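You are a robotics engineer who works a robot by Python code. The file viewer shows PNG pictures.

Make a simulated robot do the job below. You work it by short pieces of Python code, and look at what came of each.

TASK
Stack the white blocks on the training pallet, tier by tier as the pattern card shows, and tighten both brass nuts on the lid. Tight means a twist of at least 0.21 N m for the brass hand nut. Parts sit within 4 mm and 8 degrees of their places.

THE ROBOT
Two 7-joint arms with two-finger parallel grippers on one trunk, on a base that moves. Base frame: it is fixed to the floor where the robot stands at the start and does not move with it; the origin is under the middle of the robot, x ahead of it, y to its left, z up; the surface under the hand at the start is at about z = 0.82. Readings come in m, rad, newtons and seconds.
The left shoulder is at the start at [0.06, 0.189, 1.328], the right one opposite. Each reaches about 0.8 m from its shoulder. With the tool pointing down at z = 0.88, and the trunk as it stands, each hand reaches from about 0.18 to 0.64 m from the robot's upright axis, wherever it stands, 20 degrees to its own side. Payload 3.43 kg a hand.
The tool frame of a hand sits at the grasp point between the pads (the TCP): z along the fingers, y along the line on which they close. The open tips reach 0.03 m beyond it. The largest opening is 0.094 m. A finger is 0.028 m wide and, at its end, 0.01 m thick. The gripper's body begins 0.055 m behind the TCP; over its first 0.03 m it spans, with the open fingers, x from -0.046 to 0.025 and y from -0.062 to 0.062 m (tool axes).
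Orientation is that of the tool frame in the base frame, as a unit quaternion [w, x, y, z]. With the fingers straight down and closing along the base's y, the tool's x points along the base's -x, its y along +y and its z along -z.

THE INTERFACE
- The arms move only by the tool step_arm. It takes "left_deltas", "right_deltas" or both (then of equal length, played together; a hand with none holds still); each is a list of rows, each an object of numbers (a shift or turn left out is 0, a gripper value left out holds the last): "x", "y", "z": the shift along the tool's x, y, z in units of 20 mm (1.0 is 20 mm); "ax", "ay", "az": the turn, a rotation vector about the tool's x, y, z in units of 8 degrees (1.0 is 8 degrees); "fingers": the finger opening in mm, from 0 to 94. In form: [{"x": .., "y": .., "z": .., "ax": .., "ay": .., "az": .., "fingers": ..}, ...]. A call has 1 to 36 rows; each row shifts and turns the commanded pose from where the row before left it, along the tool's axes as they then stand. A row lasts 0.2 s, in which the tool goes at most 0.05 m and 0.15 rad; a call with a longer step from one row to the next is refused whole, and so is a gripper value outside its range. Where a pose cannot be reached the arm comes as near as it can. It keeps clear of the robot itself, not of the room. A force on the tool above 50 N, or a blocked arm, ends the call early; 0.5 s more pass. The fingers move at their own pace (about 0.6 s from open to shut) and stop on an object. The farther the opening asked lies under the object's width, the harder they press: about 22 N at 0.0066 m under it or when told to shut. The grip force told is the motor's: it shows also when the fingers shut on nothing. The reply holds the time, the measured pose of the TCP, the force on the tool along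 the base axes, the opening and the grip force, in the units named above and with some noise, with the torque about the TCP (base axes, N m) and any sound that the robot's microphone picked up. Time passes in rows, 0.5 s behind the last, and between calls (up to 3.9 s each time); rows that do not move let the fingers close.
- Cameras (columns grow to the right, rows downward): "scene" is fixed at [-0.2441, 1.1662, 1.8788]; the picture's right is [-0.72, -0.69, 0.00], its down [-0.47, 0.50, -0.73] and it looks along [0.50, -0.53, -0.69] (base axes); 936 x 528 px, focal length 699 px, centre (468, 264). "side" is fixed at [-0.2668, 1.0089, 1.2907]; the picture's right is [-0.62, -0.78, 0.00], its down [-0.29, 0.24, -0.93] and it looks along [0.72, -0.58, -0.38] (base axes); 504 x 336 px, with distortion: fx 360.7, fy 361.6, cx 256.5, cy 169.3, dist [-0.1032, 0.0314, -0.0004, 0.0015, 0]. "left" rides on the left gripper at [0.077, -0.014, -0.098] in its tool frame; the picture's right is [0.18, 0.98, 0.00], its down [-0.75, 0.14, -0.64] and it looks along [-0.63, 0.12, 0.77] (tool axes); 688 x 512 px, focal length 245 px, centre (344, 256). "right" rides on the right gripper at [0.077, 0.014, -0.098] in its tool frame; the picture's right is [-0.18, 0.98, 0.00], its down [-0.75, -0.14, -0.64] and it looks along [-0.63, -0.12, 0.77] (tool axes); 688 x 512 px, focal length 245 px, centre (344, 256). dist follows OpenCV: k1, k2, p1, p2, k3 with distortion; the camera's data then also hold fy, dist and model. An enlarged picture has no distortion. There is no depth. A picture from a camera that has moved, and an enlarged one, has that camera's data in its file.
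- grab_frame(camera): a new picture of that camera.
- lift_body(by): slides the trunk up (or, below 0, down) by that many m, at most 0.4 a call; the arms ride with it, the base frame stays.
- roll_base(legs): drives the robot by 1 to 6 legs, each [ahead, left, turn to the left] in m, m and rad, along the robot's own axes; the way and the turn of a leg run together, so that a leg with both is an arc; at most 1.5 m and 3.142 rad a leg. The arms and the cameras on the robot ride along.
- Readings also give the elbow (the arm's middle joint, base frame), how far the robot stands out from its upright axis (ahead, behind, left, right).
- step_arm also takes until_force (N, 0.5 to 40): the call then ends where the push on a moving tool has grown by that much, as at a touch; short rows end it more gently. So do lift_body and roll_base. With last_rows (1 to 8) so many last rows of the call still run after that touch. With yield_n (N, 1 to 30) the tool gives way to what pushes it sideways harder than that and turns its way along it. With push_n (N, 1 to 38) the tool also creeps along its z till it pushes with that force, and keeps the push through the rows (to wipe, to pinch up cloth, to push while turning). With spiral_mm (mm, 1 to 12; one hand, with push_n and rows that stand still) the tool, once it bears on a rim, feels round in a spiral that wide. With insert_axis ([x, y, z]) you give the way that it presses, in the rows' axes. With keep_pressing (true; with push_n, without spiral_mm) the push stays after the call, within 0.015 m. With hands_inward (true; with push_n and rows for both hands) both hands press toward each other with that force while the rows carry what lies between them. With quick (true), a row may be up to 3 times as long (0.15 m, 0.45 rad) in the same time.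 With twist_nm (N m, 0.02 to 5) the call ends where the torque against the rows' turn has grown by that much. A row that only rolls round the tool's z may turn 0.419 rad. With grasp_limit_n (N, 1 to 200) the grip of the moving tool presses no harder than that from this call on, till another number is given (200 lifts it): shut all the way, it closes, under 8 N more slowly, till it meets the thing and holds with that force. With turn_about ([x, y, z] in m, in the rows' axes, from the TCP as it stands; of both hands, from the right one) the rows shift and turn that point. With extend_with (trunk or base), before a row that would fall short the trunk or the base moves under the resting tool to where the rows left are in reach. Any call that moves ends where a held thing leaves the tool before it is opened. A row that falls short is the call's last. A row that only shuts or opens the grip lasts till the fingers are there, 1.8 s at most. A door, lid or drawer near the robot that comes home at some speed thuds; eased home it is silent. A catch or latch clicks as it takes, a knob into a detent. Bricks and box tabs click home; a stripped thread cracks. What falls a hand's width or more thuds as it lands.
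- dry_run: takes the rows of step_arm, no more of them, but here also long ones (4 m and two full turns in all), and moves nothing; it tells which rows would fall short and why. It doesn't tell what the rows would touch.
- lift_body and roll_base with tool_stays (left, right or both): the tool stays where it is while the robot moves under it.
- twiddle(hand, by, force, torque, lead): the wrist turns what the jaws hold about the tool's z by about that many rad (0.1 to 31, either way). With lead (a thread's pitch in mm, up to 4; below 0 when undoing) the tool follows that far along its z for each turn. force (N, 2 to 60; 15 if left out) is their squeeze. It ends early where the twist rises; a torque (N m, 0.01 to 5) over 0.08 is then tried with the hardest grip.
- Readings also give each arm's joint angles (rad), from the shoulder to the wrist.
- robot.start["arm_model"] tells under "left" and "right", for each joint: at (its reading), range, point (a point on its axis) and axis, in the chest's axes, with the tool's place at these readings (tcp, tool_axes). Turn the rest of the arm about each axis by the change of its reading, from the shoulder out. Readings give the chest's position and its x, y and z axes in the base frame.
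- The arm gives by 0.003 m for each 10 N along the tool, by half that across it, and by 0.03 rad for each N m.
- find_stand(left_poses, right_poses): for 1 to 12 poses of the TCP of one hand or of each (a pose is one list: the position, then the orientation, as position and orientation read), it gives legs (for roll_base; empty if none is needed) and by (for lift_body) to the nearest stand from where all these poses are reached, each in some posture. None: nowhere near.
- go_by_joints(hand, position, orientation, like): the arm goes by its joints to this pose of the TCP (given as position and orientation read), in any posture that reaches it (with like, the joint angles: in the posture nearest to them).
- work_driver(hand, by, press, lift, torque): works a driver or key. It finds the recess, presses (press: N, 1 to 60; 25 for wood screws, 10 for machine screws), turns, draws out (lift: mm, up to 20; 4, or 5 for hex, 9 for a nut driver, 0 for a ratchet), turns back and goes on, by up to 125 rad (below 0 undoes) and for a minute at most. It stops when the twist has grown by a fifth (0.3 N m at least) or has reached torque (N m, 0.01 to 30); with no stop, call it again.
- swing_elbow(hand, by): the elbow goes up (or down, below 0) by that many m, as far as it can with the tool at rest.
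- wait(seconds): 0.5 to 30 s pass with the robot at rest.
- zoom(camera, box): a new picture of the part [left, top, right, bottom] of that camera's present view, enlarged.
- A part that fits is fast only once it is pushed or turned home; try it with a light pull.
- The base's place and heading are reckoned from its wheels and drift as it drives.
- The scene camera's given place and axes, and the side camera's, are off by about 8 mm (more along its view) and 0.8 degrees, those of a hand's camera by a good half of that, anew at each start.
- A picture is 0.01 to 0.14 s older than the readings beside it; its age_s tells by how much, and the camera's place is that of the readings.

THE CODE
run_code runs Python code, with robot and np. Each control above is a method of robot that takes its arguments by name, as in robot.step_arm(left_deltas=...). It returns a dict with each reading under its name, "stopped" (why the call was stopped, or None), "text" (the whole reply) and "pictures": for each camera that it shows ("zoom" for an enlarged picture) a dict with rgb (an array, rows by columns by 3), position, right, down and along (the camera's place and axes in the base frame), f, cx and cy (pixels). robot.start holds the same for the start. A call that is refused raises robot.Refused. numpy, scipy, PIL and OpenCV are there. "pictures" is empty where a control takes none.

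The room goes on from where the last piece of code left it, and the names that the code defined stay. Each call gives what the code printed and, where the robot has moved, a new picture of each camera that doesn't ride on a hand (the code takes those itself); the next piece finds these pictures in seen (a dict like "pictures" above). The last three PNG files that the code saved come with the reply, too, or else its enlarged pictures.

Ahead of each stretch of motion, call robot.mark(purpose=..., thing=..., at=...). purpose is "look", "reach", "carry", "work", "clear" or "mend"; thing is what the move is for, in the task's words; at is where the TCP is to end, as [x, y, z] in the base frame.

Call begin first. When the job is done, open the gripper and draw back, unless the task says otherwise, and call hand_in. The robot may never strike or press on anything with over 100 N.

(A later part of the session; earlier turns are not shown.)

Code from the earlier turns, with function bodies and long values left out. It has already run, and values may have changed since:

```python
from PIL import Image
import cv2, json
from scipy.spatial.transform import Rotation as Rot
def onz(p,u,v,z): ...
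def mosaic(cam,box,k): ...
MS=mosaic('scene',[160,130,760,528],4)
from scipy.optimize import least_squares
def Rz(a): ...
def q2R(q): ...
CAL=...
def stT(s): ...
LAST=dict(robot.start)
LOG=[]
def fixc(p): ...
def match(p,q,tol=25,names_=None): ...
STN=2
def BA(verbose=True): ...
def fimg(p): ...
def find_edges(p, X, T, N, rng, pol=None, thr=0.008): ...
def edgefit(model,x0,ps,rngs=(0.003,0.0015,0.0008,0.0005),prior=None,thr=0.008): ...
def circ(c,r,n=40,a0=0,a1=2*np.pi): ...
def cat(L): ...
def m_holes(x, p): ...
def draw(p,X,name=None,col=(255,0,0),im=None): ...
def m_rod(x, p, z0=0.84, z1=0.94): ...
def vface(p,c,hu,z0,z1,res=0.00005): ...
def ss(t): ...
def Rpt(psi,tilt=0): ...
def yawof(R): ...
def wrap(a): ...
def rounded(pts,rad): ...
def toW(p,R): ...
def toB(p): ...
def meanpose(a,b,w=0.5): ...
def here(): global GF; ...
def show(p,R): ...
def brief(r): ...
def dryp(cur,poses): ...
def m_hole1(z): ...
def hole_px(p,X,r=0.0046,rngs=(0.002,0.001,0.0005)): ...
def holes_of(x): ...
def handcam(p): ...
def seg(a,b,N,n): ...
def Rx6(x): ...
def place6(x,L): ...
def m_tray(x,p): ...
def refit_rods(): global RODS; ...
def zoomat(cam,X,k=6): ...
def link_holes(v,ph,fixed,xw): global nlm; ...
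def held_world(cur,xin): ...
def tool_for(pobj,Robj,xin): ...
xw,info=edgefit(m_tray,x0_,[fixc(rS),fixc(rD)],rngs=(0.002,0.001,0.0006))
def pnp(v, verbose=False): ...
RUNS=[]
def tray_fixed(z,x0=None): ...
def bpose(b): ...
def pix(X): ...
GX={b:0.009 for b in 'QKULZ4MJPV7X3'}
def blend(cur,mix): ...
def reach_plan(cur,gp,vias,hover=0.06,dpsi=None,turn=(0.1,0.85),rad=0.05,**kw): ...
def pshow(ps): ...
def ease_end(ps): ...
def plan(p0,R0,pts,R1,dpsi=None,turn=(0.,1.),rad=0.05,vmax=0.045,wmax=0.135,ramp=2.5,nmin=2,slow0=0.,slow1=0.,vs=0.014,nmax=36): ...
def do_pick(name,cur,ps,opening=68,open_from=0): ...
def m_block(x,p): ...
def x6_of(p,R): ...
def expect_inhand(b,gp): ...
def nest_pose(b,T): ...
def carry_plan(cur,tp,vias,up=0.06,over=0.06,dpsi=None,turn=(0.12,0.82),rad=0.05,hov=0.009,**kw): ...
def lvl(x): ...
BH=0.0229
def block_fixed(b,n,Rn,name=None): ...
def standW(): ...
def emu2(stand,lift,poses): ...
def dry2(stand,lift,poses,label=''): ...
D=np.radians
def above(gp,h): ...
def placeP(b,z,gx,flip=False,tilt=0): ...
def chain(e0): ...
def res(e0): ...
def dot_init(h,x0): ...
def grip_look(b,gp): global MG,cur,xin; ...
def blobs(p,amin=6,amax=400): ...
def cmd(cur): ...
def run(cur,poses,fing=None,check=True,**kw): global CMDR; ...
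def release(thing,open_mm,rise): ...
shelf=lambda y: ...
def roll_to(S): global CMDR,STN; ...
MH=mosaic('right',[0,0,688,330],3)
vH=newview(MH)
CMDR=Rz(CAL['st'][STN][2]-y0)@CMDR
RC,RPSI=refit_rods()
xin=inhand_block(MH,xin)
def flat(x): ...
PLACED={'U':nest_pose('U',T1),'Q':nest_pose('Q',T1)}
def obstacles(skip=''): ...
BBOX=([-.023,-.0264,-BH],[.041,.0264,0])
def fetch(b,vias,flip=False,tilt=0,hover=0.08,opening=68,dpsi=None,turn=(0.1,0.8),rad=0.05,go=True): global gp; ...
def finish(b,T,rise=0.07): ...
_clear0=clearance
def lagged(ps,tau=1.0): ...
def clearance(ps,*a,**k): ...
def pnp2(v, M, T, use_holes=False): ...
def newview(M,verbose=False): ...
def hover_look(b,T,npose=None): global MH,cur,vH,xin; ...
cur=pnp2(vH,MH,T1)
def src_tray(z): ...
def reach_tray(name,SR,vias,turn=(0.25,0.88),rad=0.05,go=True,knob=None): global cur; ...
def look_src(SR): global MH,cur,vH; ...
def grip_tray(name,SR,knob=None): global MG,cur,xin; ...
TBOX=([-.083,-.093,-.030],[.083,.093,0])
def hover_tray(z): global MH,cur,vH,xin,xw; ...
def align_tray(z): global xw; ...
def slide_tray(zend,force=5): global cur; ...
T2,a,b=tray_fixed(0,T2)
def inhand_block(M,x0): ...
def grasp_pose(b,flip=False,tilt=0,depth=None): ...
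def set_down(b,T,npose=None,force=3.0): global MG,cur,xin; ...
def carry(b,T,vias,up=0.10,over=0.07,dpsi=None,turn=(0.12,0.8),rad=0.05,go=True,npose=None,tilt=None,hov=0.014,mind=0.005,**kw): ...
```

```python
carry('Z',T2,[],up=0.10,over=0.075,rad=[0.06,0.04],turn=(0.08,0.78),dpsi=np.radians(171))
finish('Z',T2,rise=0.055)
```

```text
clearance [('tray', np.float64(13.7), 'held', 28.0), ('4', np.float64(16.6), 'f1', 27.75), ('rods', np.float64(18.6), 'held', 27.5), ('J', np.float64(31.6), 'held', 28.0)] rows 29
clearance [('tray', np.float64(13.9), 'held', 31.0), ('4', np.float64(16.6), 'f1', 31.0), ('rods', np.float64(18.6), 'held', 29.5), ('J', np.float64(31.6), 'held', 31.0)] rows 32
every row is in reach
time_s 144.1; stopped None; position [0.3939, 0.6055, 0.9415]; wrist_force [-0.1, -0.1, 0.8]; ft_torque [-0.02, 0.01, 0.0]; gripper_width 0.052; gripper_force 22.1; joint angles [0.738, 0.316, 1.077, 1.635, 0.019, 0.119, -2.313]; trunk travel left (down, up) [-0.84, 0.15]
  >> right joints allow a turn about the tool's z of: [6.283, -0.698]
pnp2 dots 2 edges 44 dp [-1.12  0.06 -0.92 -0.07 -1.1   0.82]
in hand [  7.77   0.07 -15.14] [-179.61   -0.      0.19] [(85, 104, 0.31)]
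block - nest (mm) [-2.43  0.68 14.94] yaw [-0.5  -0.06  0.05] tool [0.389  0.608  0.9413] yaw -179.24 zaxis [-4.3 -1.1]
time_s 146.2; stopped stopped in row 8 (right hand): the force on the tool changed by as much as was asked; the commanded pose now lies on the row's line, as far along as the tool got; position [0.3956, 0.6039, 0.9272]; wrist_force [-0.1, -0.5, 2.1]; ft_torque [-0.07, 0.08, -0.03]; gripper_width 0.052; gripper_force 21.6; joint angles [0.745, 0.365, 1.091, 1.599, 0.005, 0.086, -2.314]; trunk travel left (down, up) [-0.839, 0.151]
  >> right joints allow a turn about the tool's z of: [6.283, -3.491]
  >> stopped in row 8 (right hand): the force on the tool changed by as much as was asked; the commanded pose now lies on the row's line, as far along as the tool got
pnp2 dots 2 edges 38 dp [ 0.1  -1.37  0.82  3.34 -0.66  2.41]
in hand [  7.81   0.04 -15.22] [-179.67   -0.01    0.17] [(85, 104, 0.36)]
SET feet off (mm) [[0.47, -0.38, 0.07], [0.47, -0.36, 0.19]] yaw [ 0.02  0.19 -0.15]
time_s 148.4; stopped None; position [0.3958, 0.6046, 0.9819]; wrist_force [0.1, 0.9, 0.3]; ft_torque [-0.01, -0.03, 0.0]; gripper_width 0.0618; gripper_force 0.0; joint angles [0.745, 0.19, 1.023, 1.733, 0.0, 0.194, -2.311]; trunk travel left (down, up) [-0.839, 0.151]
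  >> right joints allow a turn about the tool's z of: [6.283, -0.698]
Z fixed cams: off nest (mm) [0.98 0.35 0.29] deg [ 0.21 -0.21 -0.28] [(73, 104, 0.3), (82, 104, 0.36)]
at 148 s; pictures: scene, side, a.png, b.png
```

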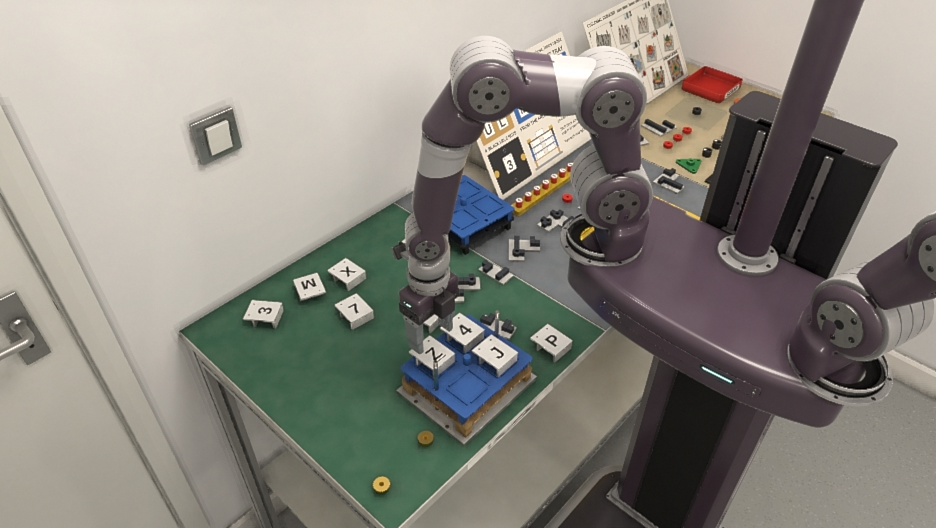

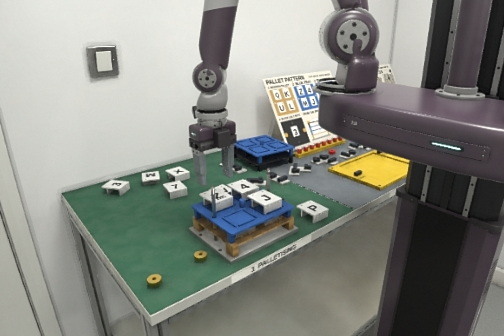

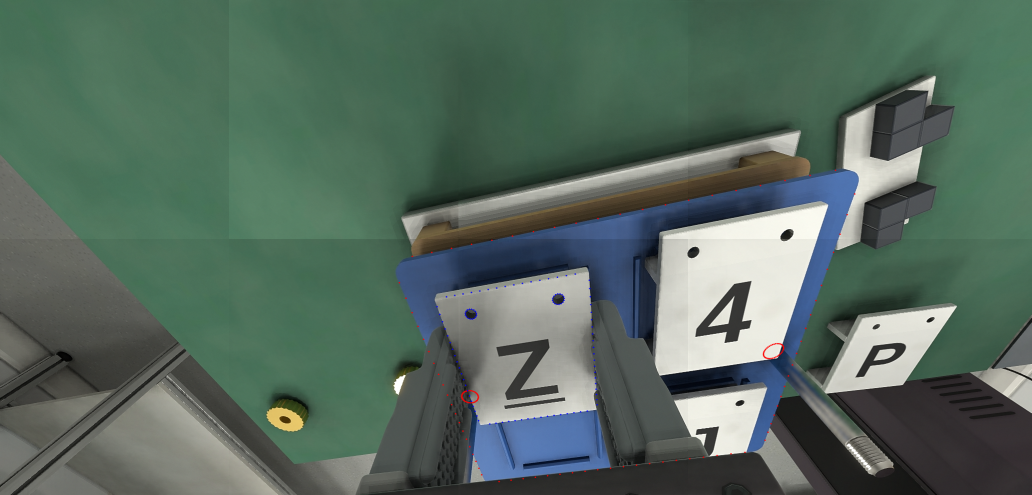

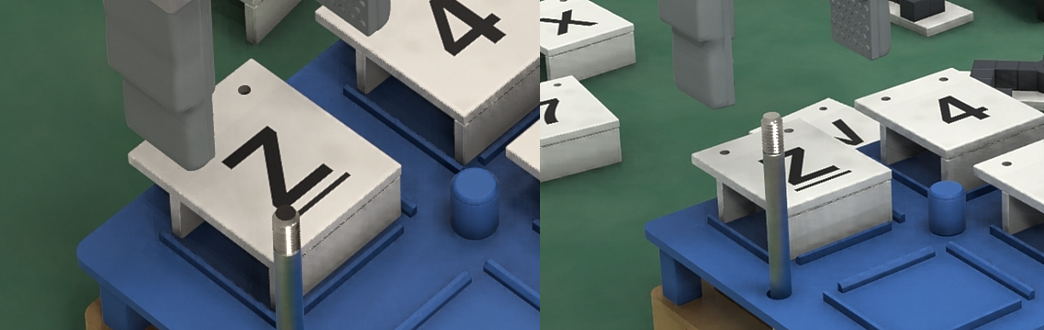

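```python
cS=fixc(MS);w1,w2=onz(cS,80,805,0.82),onz(cS,934,291,0.82);print('far edge',w1,w2)
_obs0=obstacles
def obstacles(skip=''):
    O=_obs0(skip);O['wall']=np.array([w1+(w2-w1)*t+[0,0,z] for t in np.linspace(0,1.5,70) for z in np.arange(0,0.3,0.012)]);return O
GX['M']=-0.009
for t in (15,18):
    gp=grasp_pose('M',False,D(t));c=cmd(here());print(t,gp[0],gp[1][:,2])
    ps=reach_plan(c,gp,[],hover=0.075,rad=0.05,slow1=0.025,ramp=2,turn=(0.05,0.7));clearance(ps,0.066,skip='M');print(dryp(c,ps))
    xe=expect_inhand('M',gp);tp=tool_for(*nest_pose('M',T2),xe);print(xe,tp[0],tp[1][:,2])
    _clear0([above(tp,0.1),tp],0.062,held=(xe,)+BBOX,skip='M')
    ps2=carry_plan(gp,tp,[[0.5,0.6,1.01]],up=0.08,over=0.09,dpsi=D(-158),turn=(0.12,0.75),rad=[0.05,0.06,0.035],hov=0.014,vmax=0.04,ramp=3)
    clearance(ps2[2:],0.052,held=(xe,)+BBOX,skip='M');print(dryp(c,ps[1::3]+[gp]+ps2[1::2]))
```

```text
far edge [0.8592 0.8754 0.82  ] [0.877  0.2854 0.82  ]
15 [0.7698 0.6193 0.8587] [ 0.2425 -0.0906 -0.9659]
clearance [('X', np.float64(5.3), 'f1', 11.5), ('wall', np.float64(17.9), 'cam', 13.0), ('3', np.float64(28.8), 'f2u', 13.0), ('Z', np.float64(34.7), 'f1', 1.25)] rows 14
clearance [('X', np.float64(4.9), 'f1', 12.5), ('wall', np.float64(18.0), 'cam', 16.0), ('3', np.float64(28.9), 'f2u', 16.0), ('Z', np.float64(34.4), 'f1', 1.75)] rows 17
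right hand would fall short: row 13 (row 13: joint 6 at its end (1 is at the shoulder); short by 0.011 m and 0.0 rad; the last pose is in reach with the trunk moved by -0.05 m; with extend_with the robot looks for a place from which the rows are in reach)
[ 0.0053 -0.     -0.0149 -0.     -0.     -0.2618] [0.3024 0.6048 0.927 ] [-0.2587 -0.0074 -0.9659]
clearance [('tray', np.float64(0.0), 'held', 1.0), ('J', np.float64(8.3), 'f2u', 1.0), ('rods', np.float64(9.5), 'held', 0.5), ('Z', np.float64(16.0), 'held', 1.0)] rows 2
clearance [('rods', np.float64(9.5), 'held', 26.0), ('tray', np.float64(13.8), 'held', 30.0), ('X', np.float64(15.3), 'f1', 0.0), ('Z', np.float64(16.0), 'held', 28.0)] rows 31
clearance [('rods', np.float64(9.5), 'held', 33.0), ('tray', np.float64(14.0), 'held', 33.0), ('Z', np.float64(15.1), 'held', 28.75), ('X', np.float64(15.3), 'f1', 0.0)] rows 34
right hand would fall short: row 5, 6, 7 (row 5: joint 6 at its end (1 is at the shoulder); short by 0.014 m and 0.0 rad; another posture of the arm reaches the last pose; with extend_with the robot looks for a place from which the rows are in reach)
18 [0.7684 0.6199 0.8586] [ 0.2895 -0.1081 -0.9511]
clearance [('X', np.float64(5.3), 'f1', 11.5), ('wall', np.float64(24.4), 'cam', 11.75), ('3', np.float64(27.8), 'f2u', 13.0), ('Z', np.float64(34.6), 'f1', 1.25)] rows 14
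clearance [('X', np.float64(5.0), 'f1', 12.75), ('wall', np.float64(24.9), 'cam', 13.75), ('3', np.float64(27.9), 'f2u', 16.0), ('Z', np.float64(34.3), 'f1', 1.75)] rows 17
every row is in reach
[ 0.0046 -0.     -0.015   0.     -0.     -0.3142] [0.3039 0.6048 0.9269] [-0.3089 -0.0089 -0.9511]
clearance [('tray', np.float64(0.0), 'held', 1.0), ('J', np.float64(7.8), 'f2u', 1.0), ('rods', np.float64(8.5), 'f1u', 1.0), ('Z', np.float64(16.0), 'held', 1.0)] rows 2
clearance [('rods', np.float64(9.5), 'held', 26.0), ('tray', np.float64(13.8), 'held', 30.0), ('X', np.float64(15.7), 'f1', 0.0), ('Z', np.float64(16.0), 'held', 28.0)] rows 31
clearance [('rods', np.float64(9.5), 'held', 33.0), ('tray', np.float64(14.0), 'held', 33.0), ('Z', np.float64(15.1), 'held', 28.75), ('X', np.float64(15.7), 'f1', 0.0)] rows 34
every row is in reach
at 148 s; pictures: scene, side
```

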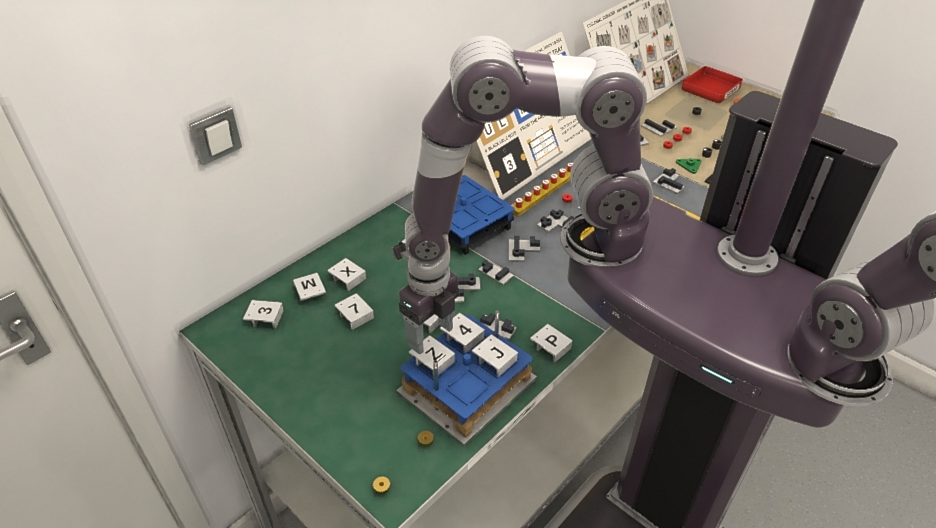

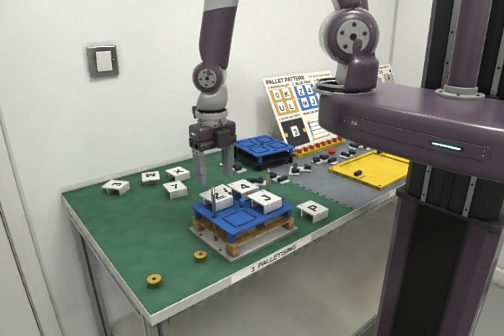

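```python
def fetch2(b,vias,flip=False,tilt=0,hover=0.075,opening=62,turn=(0.05,0.75),rad=0.05,stop=0.03):
    global gp,cur,MH,vH
    gp=grasp_pose(b,flip,tilt);c=cmd(here())
    ps=plan(c[0],c[1],list(vias)+[gp[0]+[0,0,hover],gp[0]+[0,0,stop]],gp[1],turn=turn,rad=rad,ramp=2.5,slow1=0.005)
    d=clearance(ps,opening/1000);t=dryp(c,ps+[gp]);print(t);assert d>0.005 and 'every row' in t
    robot.mark(purpose='reach',thing='white block '+b,at=toB(gp[0]))
    run(c,ps,fing=[opening]*len(ps))
    MH=mosaic('right',[60,60,630,340],3);vH=newview(MH,True);cur=pnp(vH,True);print(show(*cur),'aim',show(*gp))
    Image.fromarray(cv2.resize(MH['rgb'],None,fx=0.6,fy=0.6,interpolation=cv2.INTER_AREA)).save('a.png')
fetch2('M',[],tilt=D(18))
```

```text
clearance [('M', np.float64(13.8), 'f2', 12.0), ('X', np.float64(20.8), 'f1', 12.0), ('wall', np.float64(24.3), 'cam', 12.0), ('Z', np.float64(34.3), 'f1', 1.5)] rows 13
clearance [('M', np.float64(14.0), 'f2', 15.0), ('X', np.float64(21.0), 'f1', 15.0), ('wall', np.float64(24.4), 'cam', 15.0), ('Z', np.float64(34.2), 'f1', 2.0)] rows 16
every row is in reach
time_s 152.1; stopped None; position [0.7716, 0.6105, 0.8866]; wrist_force [-0.2, 0.2, -0.3]; ft_torque [0.03, 0.01, 0.01]; gripper_width 0.0618; gripper_force 0.0; joint angles [1.15, 1.567, 0.185, 0.407, -0.314, 0.792, -2.129]; trunk travel left (down, up) [-0.839, 0.151]
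  >> right joints allow a turn about the tool's z of: [5.061, -0.873]
{'3l': array([ 2.8, -3.8]), '3r': array([ 3. , -4.4]), 'Ml': array([ 4. , -4.2]), 'Mr': array([ 4.1, -4.5]), 'Xl': array([ 5.3, -4.6]), 'Xr': array([ 5.9, -5.2])}
pnp n 6 dp [-0.93  0.29  0.53 -0.23 -0.14  0.93] max res 1.3
[0.768  0.6176 0.8865] yaw 159.22 zaxis [ 283.  -107.1] aim [0.7684 0.6199 0.8586] yaw 159.51 zaxis [ 289.5 -108.1]
at 152 s; pictures: scene, side, a.png
```

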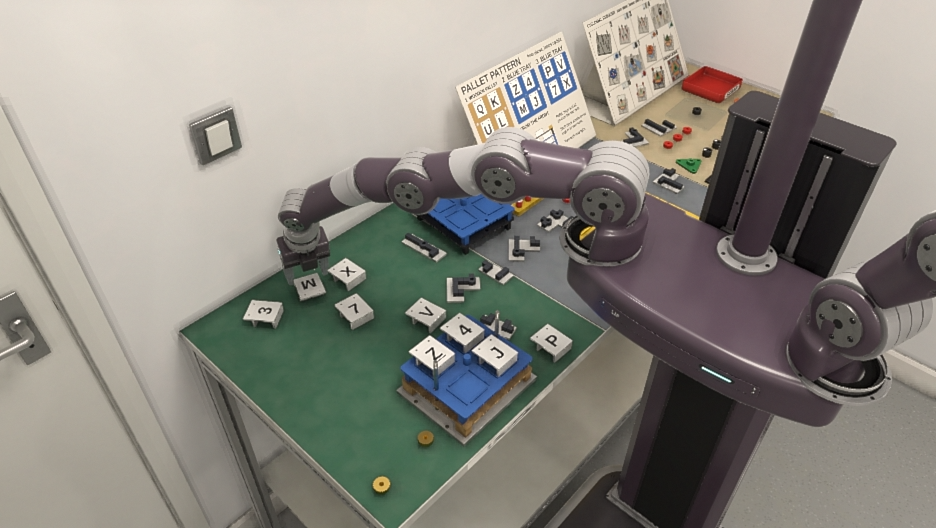

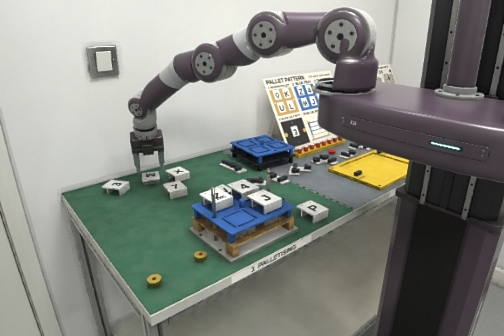

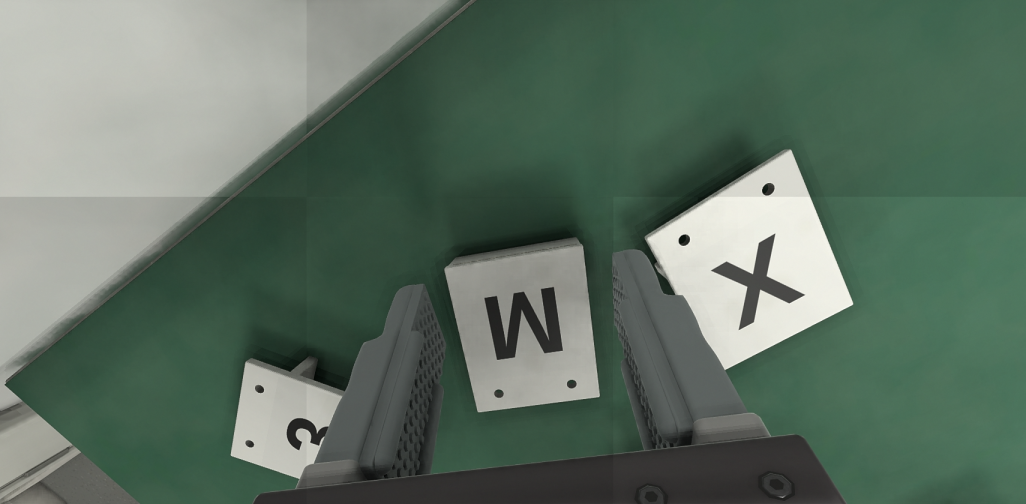

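```python
def down_grip(b):
    c=cmd(cur);dy=wrap(yawof(gp[1])-yawof(cur[1]))
    ps=plan(c[0],c[1],[gp[0]+[0,0,0.02],gp[0]],Rz(dy)@c[1],rad=0.004,vmax=0.011,turn=(0,0.4),ramp=2)
    n=len(ps);run(c,ps+[ps[-1]]*2,fing=[None]*(n+1)+[0]);grip_look(b,gp);assert 0.050<LAST['right_gripper_width']<0.054
down_grip('M')
carry('M',T2,[[0.5,0.59,1.01]],up=0.08,over=0.095,dpsi=D(-158),turn=(0.12,0.72),rad=[0.05,0.06,0.035],tilt=True,go=False)
```

```text
time_s 154.5; stopped None; position [0.7714, 0.6143, 0.8592]; wrist_force [0.1, 0.4, 0.8]; ft_torque [0.03, -0.01, -0.01]; gripper_width 0.0521; gripper_force 22.0; joint angles [1.147, 1.82, -0.049, 0.318, -0.297, 0.86, -2.154]; trunk travel left (down, up) [-0.839, 0.151]
  >> left_mean force: [-0.12, -0.03, -0.03]
  >> right_mean force: [0.06, 0.38, 0.22]
  >> right joints allow a turn about the tool's z of: [5.061, -0.873]
at [0.7679 0.6194 0.8591] yaw 159.15 zaxis [ 281.8 -108.9] aim [0.7684 0.6199 0.8586]
in hand [  4.72  -0.06 -16.05] [  0.32   0.17 -18.33] [(70, 104, 0.38)]
expected [  4.32   0.   -15.71] [  0.35  -0.09 -17.58]
clearance [('rods', np.float64(9.5), 'held', 26.25), ('tray', np.float64(13.8), 'held', 30.0), ('Z', np.float64(16.0), 'held', 28.5), ('J', np.float64(16.6), 'f2', 29.75)] rows 31
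clearance [('rods', np.float64(9.5), 'held', 33.0), ('tray', np.float64(14.1), 'held', 33.0), ('Z', np.float64(15.2), 'held', 29.0), ('J', np.float64(16.6), 'f2', 31.75)] rows 34
every row is in reach
    [0.768 0.619 0.861] 159.8
    [0.768 0.619 0.868] 159.8
    [0.768 0.619 0.882] 159.8
    [0.765 0.619 0.908] 159.8
    [0.742 0.617 0.938] 159.0
    [0.714 0.614 0.952] 151.7
    [0.697 0.612 0.958] 144.0
    [0.683 0.61  0.962] 136.2
    [0.669 0.609 0.965] 128.5
    [0.656 0.607 0.969] 120.8
    [0.642 0.606 0.972] 113.0
    [0.628 0.604 0.976] 105.3
    [0.615 0.603 0.98 ] 97.6
    [0.601 0.601 0.983] 89.8
    [0.587 0.6   0.987] 82.1
    [0.574 0.598 0.99 ] 74.4
    [0.56  0.597 0.994] 66.6
    [0.546 0.595 0.998] 58.9
    [0.533 0.594 1.001] 51.2
    [0.519 0.593 1.004] 43.4
    [0.505 0.593 1.006] 35.7
    [0.491 0.593 1.009] 28.0
    [0.477 0.593 1.01 ] 20.2
    [0.461 0.593 1.012] 12.5
    [0.436 0.595 1.014] 4.7
    [0.397 0.598 1.017] 1.3
    [0.357 0.601 1.019] 1.3
    [0.318 0.604 1.017] 1.3
    [0.304 0.605 0.986] 1.3
    [0.304 0.605 0.963] 1.3
    [0.304 0.605 0.951] 1.3
    [0.304 0.605 0.944] 1.3
    [0.304 0.605 0.942] 1.3
at 155 s; pictures: scene, side, a.png
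```

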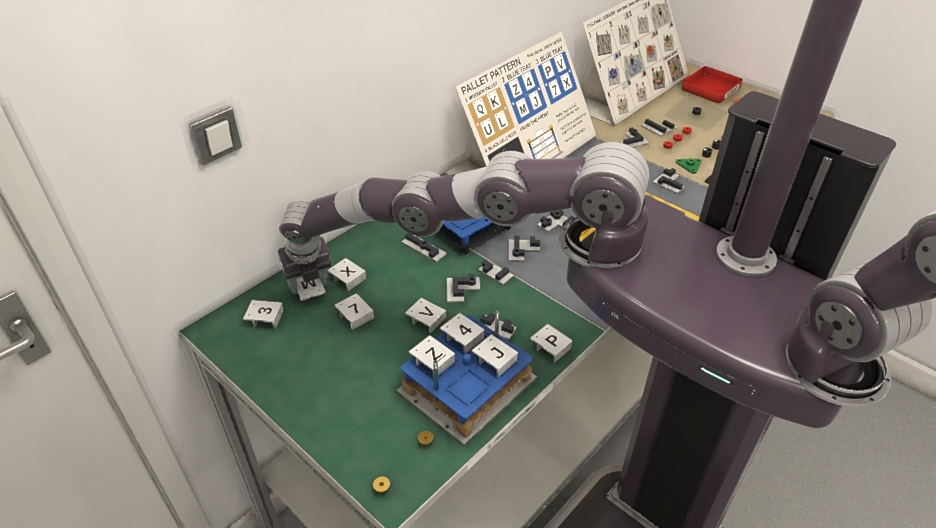

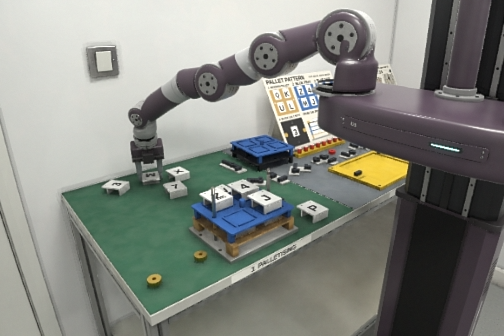

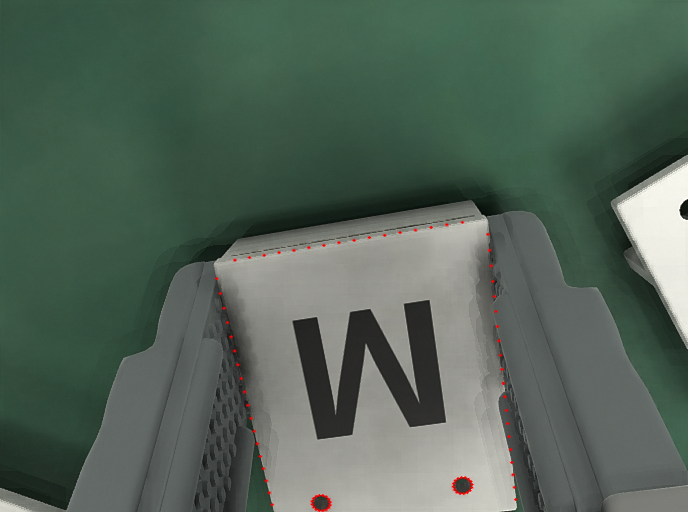

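```python
carry('M',T2,[[0.5,0.585,1.01]],up=0.08,over=0.10,dpsi=D(-158),turn=(0.12,0.72),rad=[0.05,0.06,0.03],tilt=True,slow1=0.025)
hover_look('M',T2)
```

```text
clearance [('rods', np.float64(9.5), 'held', 26.75), ('tray', np.float64(13.8), 'held', 31.0), ('Z', np.float64(16.0), 'held', 29.5), ('J', np.float64(16.6), 'f2', 30.75)] rows 32
clearance [('rods', np.float64(9.5), 'held', 34.0), ('tray', np.float64(14.0), 'held', 34.0), ('Z', np.float64(15.6), 'held', 30.0), ('J', np.float64(16.6), 'f2', 32.75)] rows 35
every row is in reach
time_s 162.2; stopped None; position [0.3085, 0.6068, 0.9447]; wrist_force [-0.4, 0.3, -0.2]; ft_torque [0.02, 0.0, 0.01]; gripper_width 0.0521; gripper_force 22.1; joint angles [0.679, 0.323, 1.077, 1.681, 0.782, 0.365, 0.131]; trunk travel left (down, up) [-0.839, 0.151]
  >> right joints allow a turn about the tool's z of: [3.665, -3.491]
pnp2 dots 2 edges 35 dp [ 0.99 -0.59  1.09  2.5   0.09 -2.56]
in hand [  4.97  -0.1  -16.5 ] [  0.28   0.08 -18.82] [(83, 104, 0.56)]
block - nest (mm) [ 2.79  2.86 15.69] yaw [-0.65  0.28 -0.25] tool [0.307  0.6077 0.9442] yaw 0.72 zaxis [-318.5   -0.6]
at 162 s; pictures: scene, side, a.png
```

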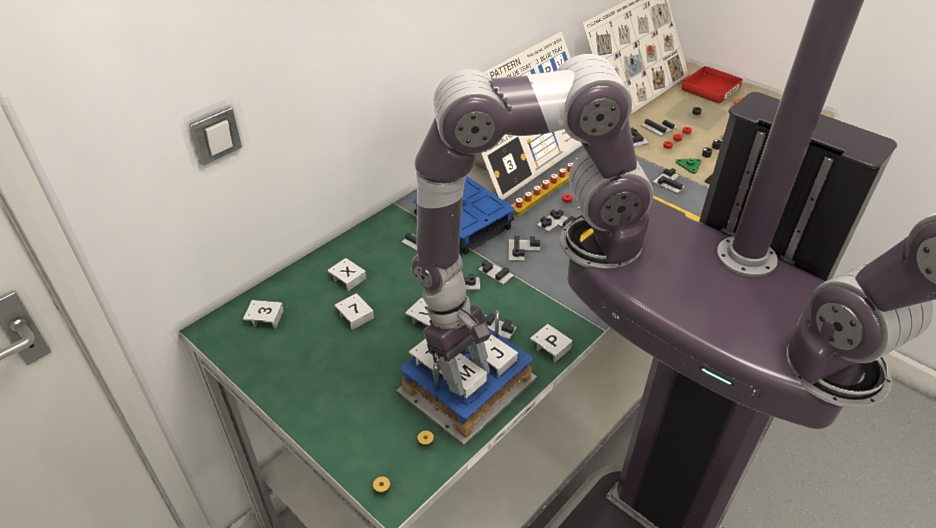

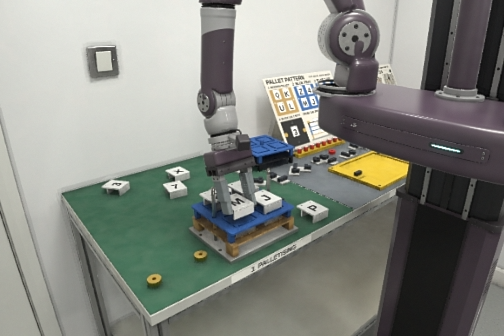

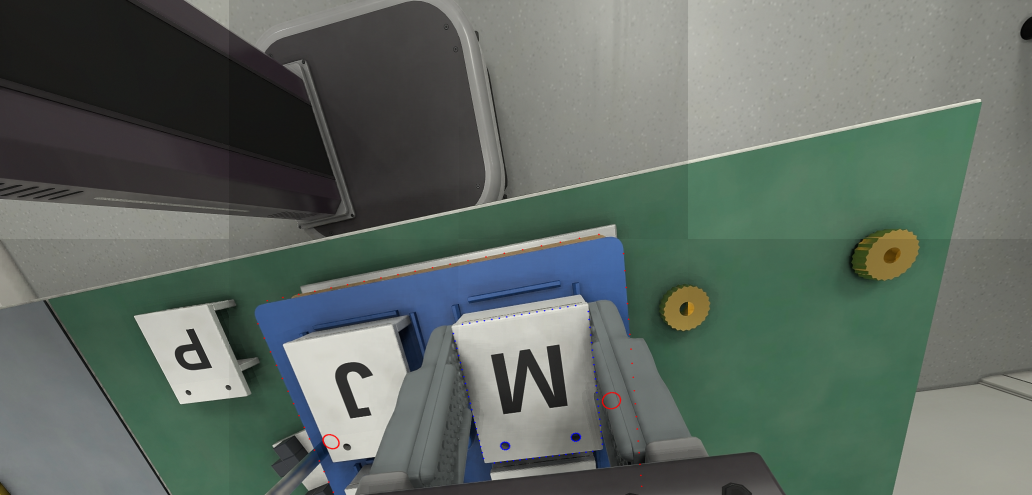

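```python
a,Rb=held_world(cur,xin);x=block_fixed('M',a,Rb)
assert np.abs(x[:2]-a[:2]).max()<0.001
assert set_down('M',T2)
release('white block M',62,0.08);PLACED['M']=nest_pose('M',T2);block_fixed('M',*PLACED['M'],'b.png')
SR=src_tray(0.878)
```

```text
M fixed cams: off nest (mm) [-1.25  0.76  0.65] deg [0.23 0.21 0.34] [(53, 104, 0.32), (56, 104, 0.26)]
Traceback (most recent call last):
  File "code61", line 3, in <module>
    assert np.abs(x[:2]-a[:2]).max()<0.001
           ^^^^^^^^^^^^^^^^^^^^^^^^^^^^^^^
AssertionError
at 162 s; pictures: 575_zoom.png, 576_zoom.png
```

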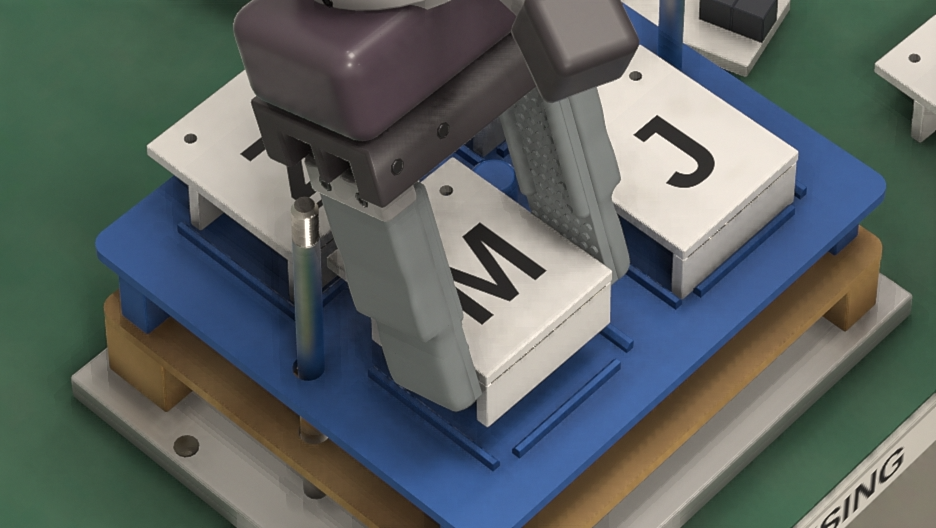

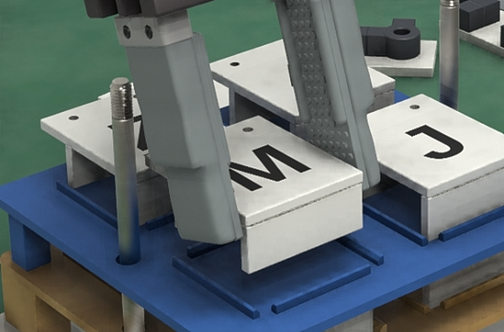

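```python
cur=(cur[0]+np.array([-0.0009,0.0005,0.0]),cur[1])
ok=set_down('M',T2)
if ok:
    release('white block M',62,0.08);PLACED['M']=nest_pose('M',T2);block_fixed('M',*PLACED['M'],'b.png')
    SR=src_tray(0.878)
```

```text
time_s 164.4; stopped stopped in row 9 (right hand): the force on the tool changed by as much as was asked; the commanded pose now lies on the row's line, as far along as the tool got; position [0.307, 0.602, 0.9285]; wrist_force [1.1, -0.4, 1.7]; ft_torque [-0.04, -0.06, -0.03]; gripper_width 0.0521; gripper_force 22.0; joint angles [0.677, 0.351, 1.129, 1.625, 0.822, 0.346, 0.08]; trunk travel left (down, up) [-0.835, 0.155]
  >> right joints allow a turn about the tool's z of: [3.84, -3.316]
  >> stopped in row 9 (right hand): the force on the tool changed by as much as was asked; the commanded pose now lies on the row's line, as far along as the tool got
pnp2 dots 2 edges 32 dp [ 1.62 -0.61  0.3   0.82  1.16 -1.56]
in hand [  4.85  -0.1  -16.35] [  0.3    0.17 -18.55] [(92, 104, 0.46)]
SET feet off (mm) [[0.98, -0.6, -0.3], [0.98, -0.75, -0.2]] yaw [-0.18  0.22 -0.13]
time_s 166.3; stopped None; position [0.307, 0.602, 1.0078]; wrist_force [0.4, 0.8, -0.6]; ft_torque [-0.04, 0.01, 0.01]; gripper_width 0.062; gripper_force 0.1; joint angles [0.679, 0.173, 0.904, 1.908, 0.625, 0.435, 0.291]; trunk travel left (down, up) [-0.835, 0.155]
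  >> right joints allow a turn about the tool's z of: [3.142, -3.491]
M fixed cams: off nest (mm) [-1.    0.09  0.3 ] deg [-0.04 -0.16 -0.25] [(76, 104, 0.3), (96, 104, 0.31)]
source [ 0.6944  0.2235  0.8785 -0.0601  0.0803  0.0045] -3.4443336295653544 [(39, 80, 0.11), (62, 80, 0.46)]
at 166 s; pictures: scene, side, b.png, c.png
```

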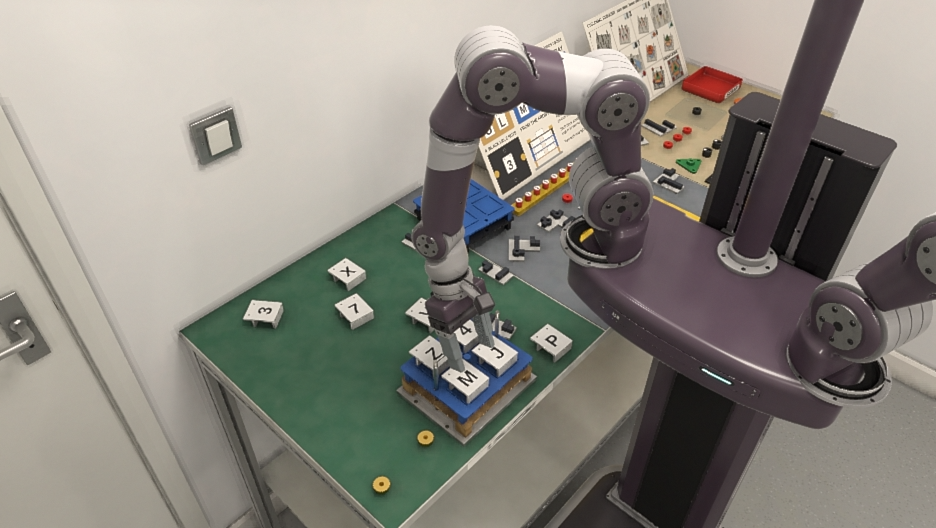

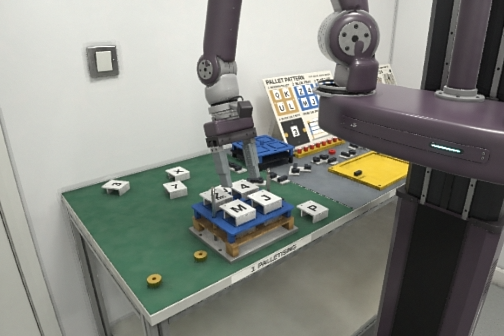

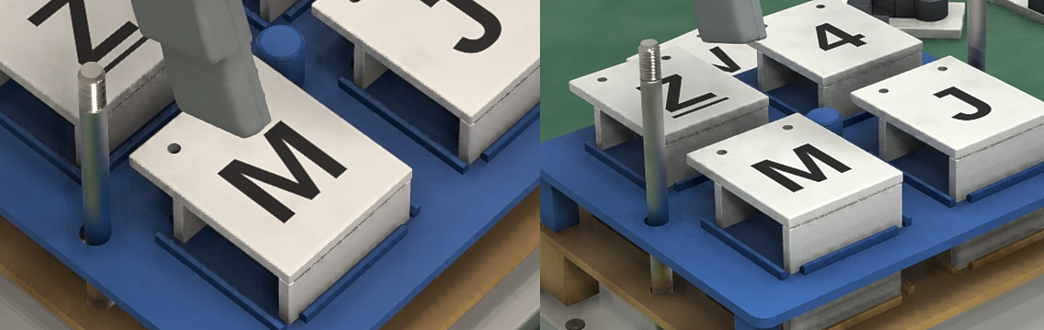

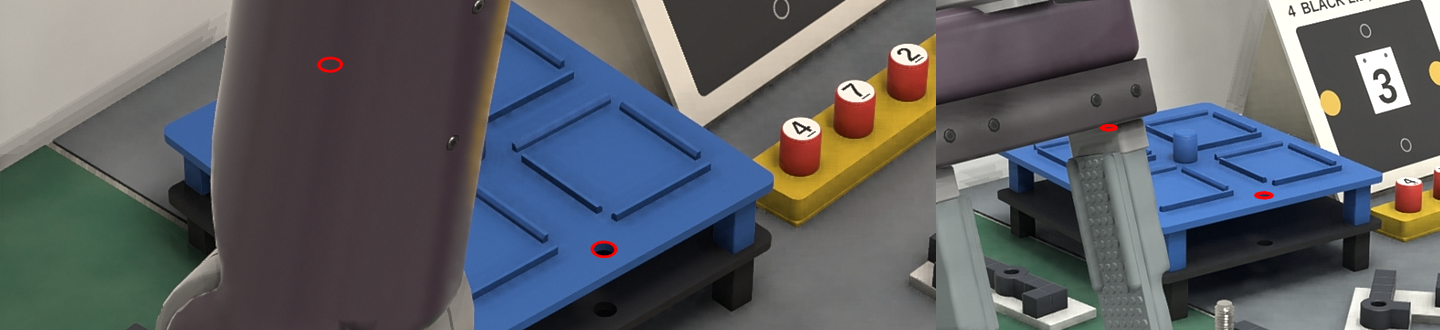

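```python
SR=np.array([0.694,0.2225,0.8783,D(-4.2),0.08,0.0046])
reach_tray('blue tray',SR,[[0.46,0.54,1.015]],rad=[0.1,0.03],turn=(0.05,0.85))
SR=look_src(SR)
grip_tray('blue tray',SR)
SRCTOP=0.849
c=cmd(cur);tp=tool_for([RC[0],RC[1],0.9735],Rz(RPSI),flat(xin))
ps=plan(c[0],c[1],[c[0]+[0,0,0.09],[0.50,0.50,1.045],tp[0]+[0,0,0.035],tp[0]],tp[1],rad=[0.04,0.12,0.025],turn=(0.15,0.86),vmax=0.04,wmax=0.12,ramp=3.5,slow0=0.005)
d=clearance(ps[3:-4],0.014,held=(xin,)+TBOX);t=dryp(c,ps);print(t)
assert d>0.012 and 'every row' in t
robot.mark(purpose='carry',thing='blue tray',at=toB([RC[0],RC[1],0.952]))
run(c,ps);hover_tray(0.9735)
```

```text
clearance [('rods', np.float64(17.7), 'f1', 1.0), ('src', np.float64(35.3), 'f1', 17.0), ('M', np.float64(63.5), 'f1', 0.0), ('J', np.float64(64.2), 'f2', 0.0)] rows 18
clearance [('rods', np.float64(17.9), 'f1', 1.75), ('src', np.float64(35.8), 'f2', 20.0), ('M', np.float64(63.5), 'f1', 0.0), ('J', np.float64(64.2), 'f2', 0.0)] rows 21
every row is in reach
time_s 170.9; stopped None; position [0.6909, 0.2157, 0.9454]; wrist_force [-0.5, -0.1, 0.4]; ft_torque [0.01, 0.01, -0.01]; gripper_width 0.0362; gripper_force 0.1; joint angles [1.955, 1.079, 0.353, 0.962, -0.002, 0.752, -1.841]; trunk travel left (down, up) [-0.835, 0.155]
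  >> right joints allow a turn about the tool's z of: [4.712, -1.047]
{}
pnp n 0 dp [-0.41 -0.68  0.54  0.11 -0.02  0.74] max res None
source [ 0.692   0.2218  0.8776 -0.08    0.08    0.0047] -4.582655205061641 [(80, 80, 0.11)] tool [0.6895 0.2206 0.9449] yaw 85.28 zaxis [-4.2  1.4]
time_s 173.0; stopped None; position [0.6945, 0.2161, 0.9124]; wrist_force [0.3, 0.3, 0.6]; ft_torque [0.03, -0.01, 0.03]; gripper_width 0.0143; gripper_force 21.8; joint angles [1.951, 1.182, 0.339, 0.892, 0.0, 0.735, -1.84]; trunk travel left (down, up) [-0.835, 0.155]
  >> left_mean force: [0.0, -0.13, -0.08]
  >> right_mean force: [-0.07, 0.38, 0.0]
  >> right joints allow a turn about the tool's z of: [4.712, -1.047]
in hand [  0.1882  -0.0326 -34.2612   2.7871  -5.0565   1.7548] [(122, 160, 0.26)]
clearance [('rods', np.float64(18.4), 'held', 15.0), ('src', np.float64(25.0), 'held', 0.0), ('4', np.float64(61.3), 'held', 10.0), ('Z', np.float64(66.4), 'held', 12.5)] rows 16
clearance [('rods', np.float64(18.1), 'held', 15.0), ('src', np.float64(25.0), 'held', 0.0), ('4', np.float64(61.2), 'held', 10.75), ('Z', np.float64(66.1), 'held', 13.25)] rows 19
every row is in reach
time_s 178.2; stopped None; position [0.3512, 0.5669, 1.0094]; wrist_force [1.1, 0.6, -1.6]; ft_torque [0.03, -0.02, 0.01]; gripper_width 0.0143; gripper_force 22.3; joint angles [0.705, 0.099, 0.869, 2.105, 0.052, 0.066, 0.826]; trunk travel left (down, up) [-0.835, 0.155]
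  >> right joints allow a turn about the tool's z of: [4.887, -3.84]
pnp n 1 dp [ 0.47 -0.94  0.38 -0.8   0.15  0.01] max res 0.1
in hand [  0.32   0.01 -34.26   4.44  -4.84   3.49] [(138, 160, 0.29)]
hand cam [0.3482 0.5705 0.9748] [ 1.2681 -0.2055  0.2661]
tray [0.3479 0.5707 0.9755] [ 1.3093 -0.1328  0.2907] [(114, 160, 0.25), (152, 160, 0.2)]
rods [0.3448 0.5658] 1.6026689450094525
at 178 s; pictures: scene, side, a.png, b.png
```

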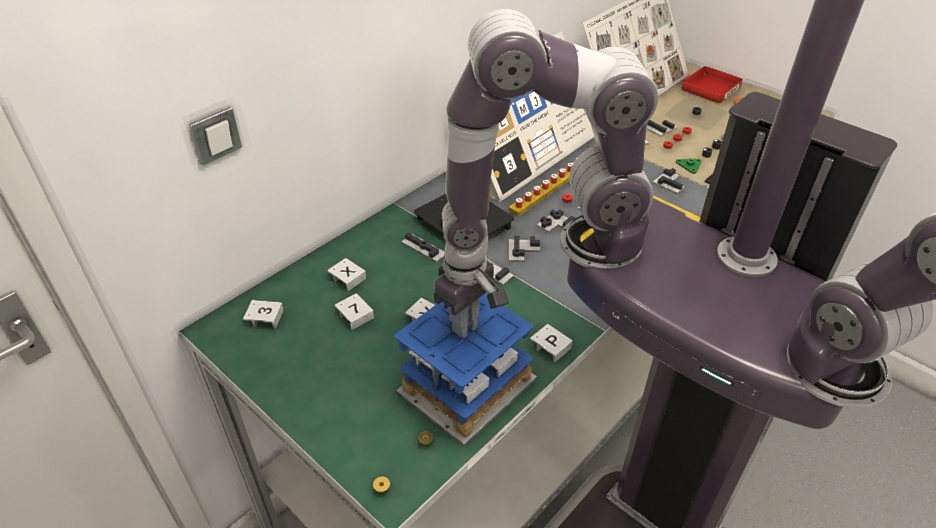

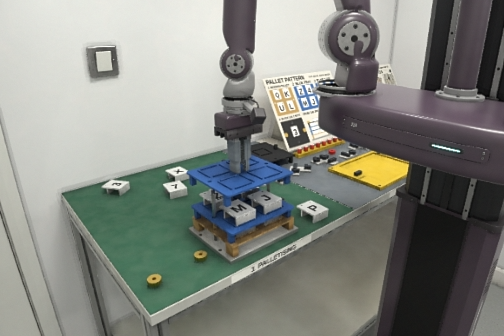

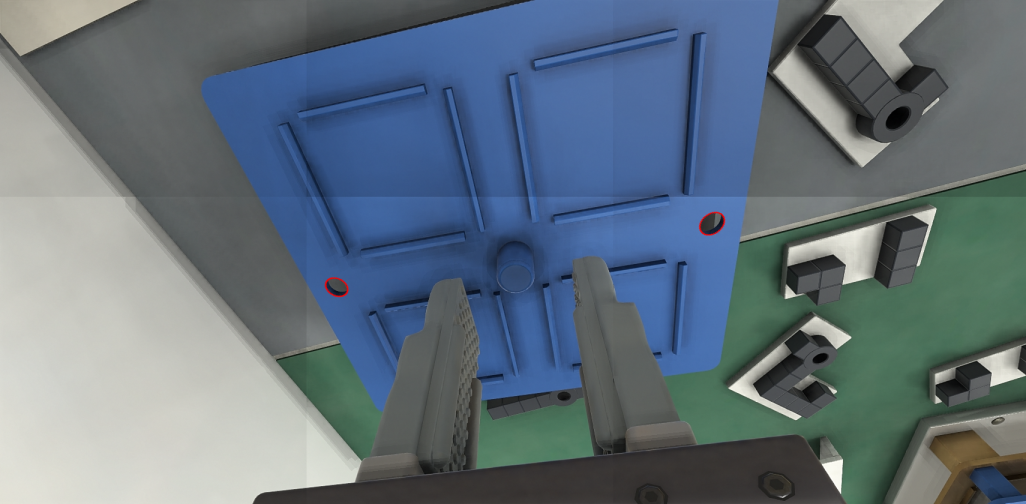

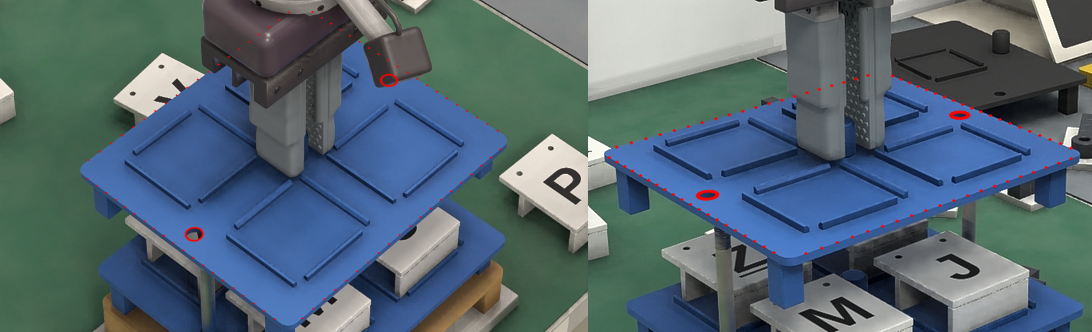

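```python
def refit_cmd(last=30):
    global CMDR
    Q=[q for q in RUNS if q['stn']==STN and 'cmd0' in q][-last:]
    def res(e0):
        E=Rot.from_rotvec(e0).as_matrix();r=[]
        for q in Q:
            (p0_,R0_),(p1_,R1_)=q['cur'],q['end'];Rc=E@q['cmd0'];d=Rc@R0_.T@(p1_-p0_);Rc=Rc@R0_.T@R1_
            a=LOG[q['n']];b=LOG[q['n']-1];Rs,ts=stT(CAL['st'][q['stn']])
            if not a['stopped']: r+=list((Rs@(np.array(a['right_position'])-np.array(b['right_position']))-d)/0.0013)
            r+=list(Rot.from_matrix(Rs@q2R(a['right_orientation'])@Rc.T).as_rotvec()/0.005)
        return np.array(r)
    s=least_squares(res,np.zeros(3),x_scale=0.001,loss='soft_l1');E=Rot.from_rotvec(s.x).as_matrix();print('cmd fix mrad',(s.x*1000).round(1),'rms',np.sqrt(np.mean(s.fun**2)).round(2))
    for q in RUNS:
        if q['stn']==STN and 'cmd0' in q: q['cmd0']=E@q['cmd0']
    CMDR=E@CMDR
refit_cmd()
align_tray(0.969);hover_tray(0.969)
err=np.abs(np.r_[xw[:2]-RC,0.08*wrap(xw[3]-RPSI)]);print(err*1000)
if err[0]+err[2]<0.0013 and err[1]<0.001:
    T3=slide_tray(0.918)
```

```text
cmd fix mrad [ 1.2  3.2 -7.3] rms 0.6
time_s 180.3; stopped None; position [0.3478, 0.5624, 1.0026]; wrist_force [-0.3, -0.9, -0.9]; ft_torque [0.01, -0.01, 0.02]; gripper_width 0.0143; gripper_force 21.7; joint angles [0.712, 0.094, 0.911, 2.094, 0.086, 0.042, 0.784]; trunk travel left (down, up) [-0.835, 0.155]
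  >> right joints allow a turn about the tool's z of: [4.887, -6.283]
pnp n 1 dp [ 0.58  0.24 -0.06  0.06  0.11  0.16] max res 0.2
in hand [  0.31   0.01 -34.26   4.37  -4.76   3.47] [(139, 160, 0.27)]
hand cam [0.3458 0.5651 0.9683] [ 1.2946 -0.258   0.2283]
tray [0.3457 0.565  0.9689] [ 1.33   -0.1512  0.3245] [(109, 160, 0.28), (151, 160, 0.24)]
rods [0.3448 0.5658] 1.6026689450094525
[0.8722 0.8415 0.3807]
time_s 184.2; stopped stopped in row 16 (right hand): the force on the tool changed by as much as was asked; the commanded pose now lies on the row's line, as far along as the tool got; position [0.3489, 0.5626, 0.9526]; wrist_force [-0.1, 0.2, -2.4]; ft_torque [0.0, 0.02, 0.01]; gripper_width 0.0143; gripper_force 22.2; joint angles [0.709, 0.073, 1.246, 1.801, 0.169, 0.019, 0.695]; trunk travel left (down, up) [-0.835, 0.155]
  >> right joints allow a turn about the tool's z of: [4.887, -6.283]
  >> stopped in row 16 (right hand): the force on the tool changed by as much as was asked; the commanded pose now lies on the row's line, as far along as the tool got
tray [0.3457 0.566  0.9179] [1.5995 0.0011 0.0856] [(95, 160, 0.26), (140, 160, 0.21)]
at 184 s; pictures: scene, side, b.png, a.png
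```

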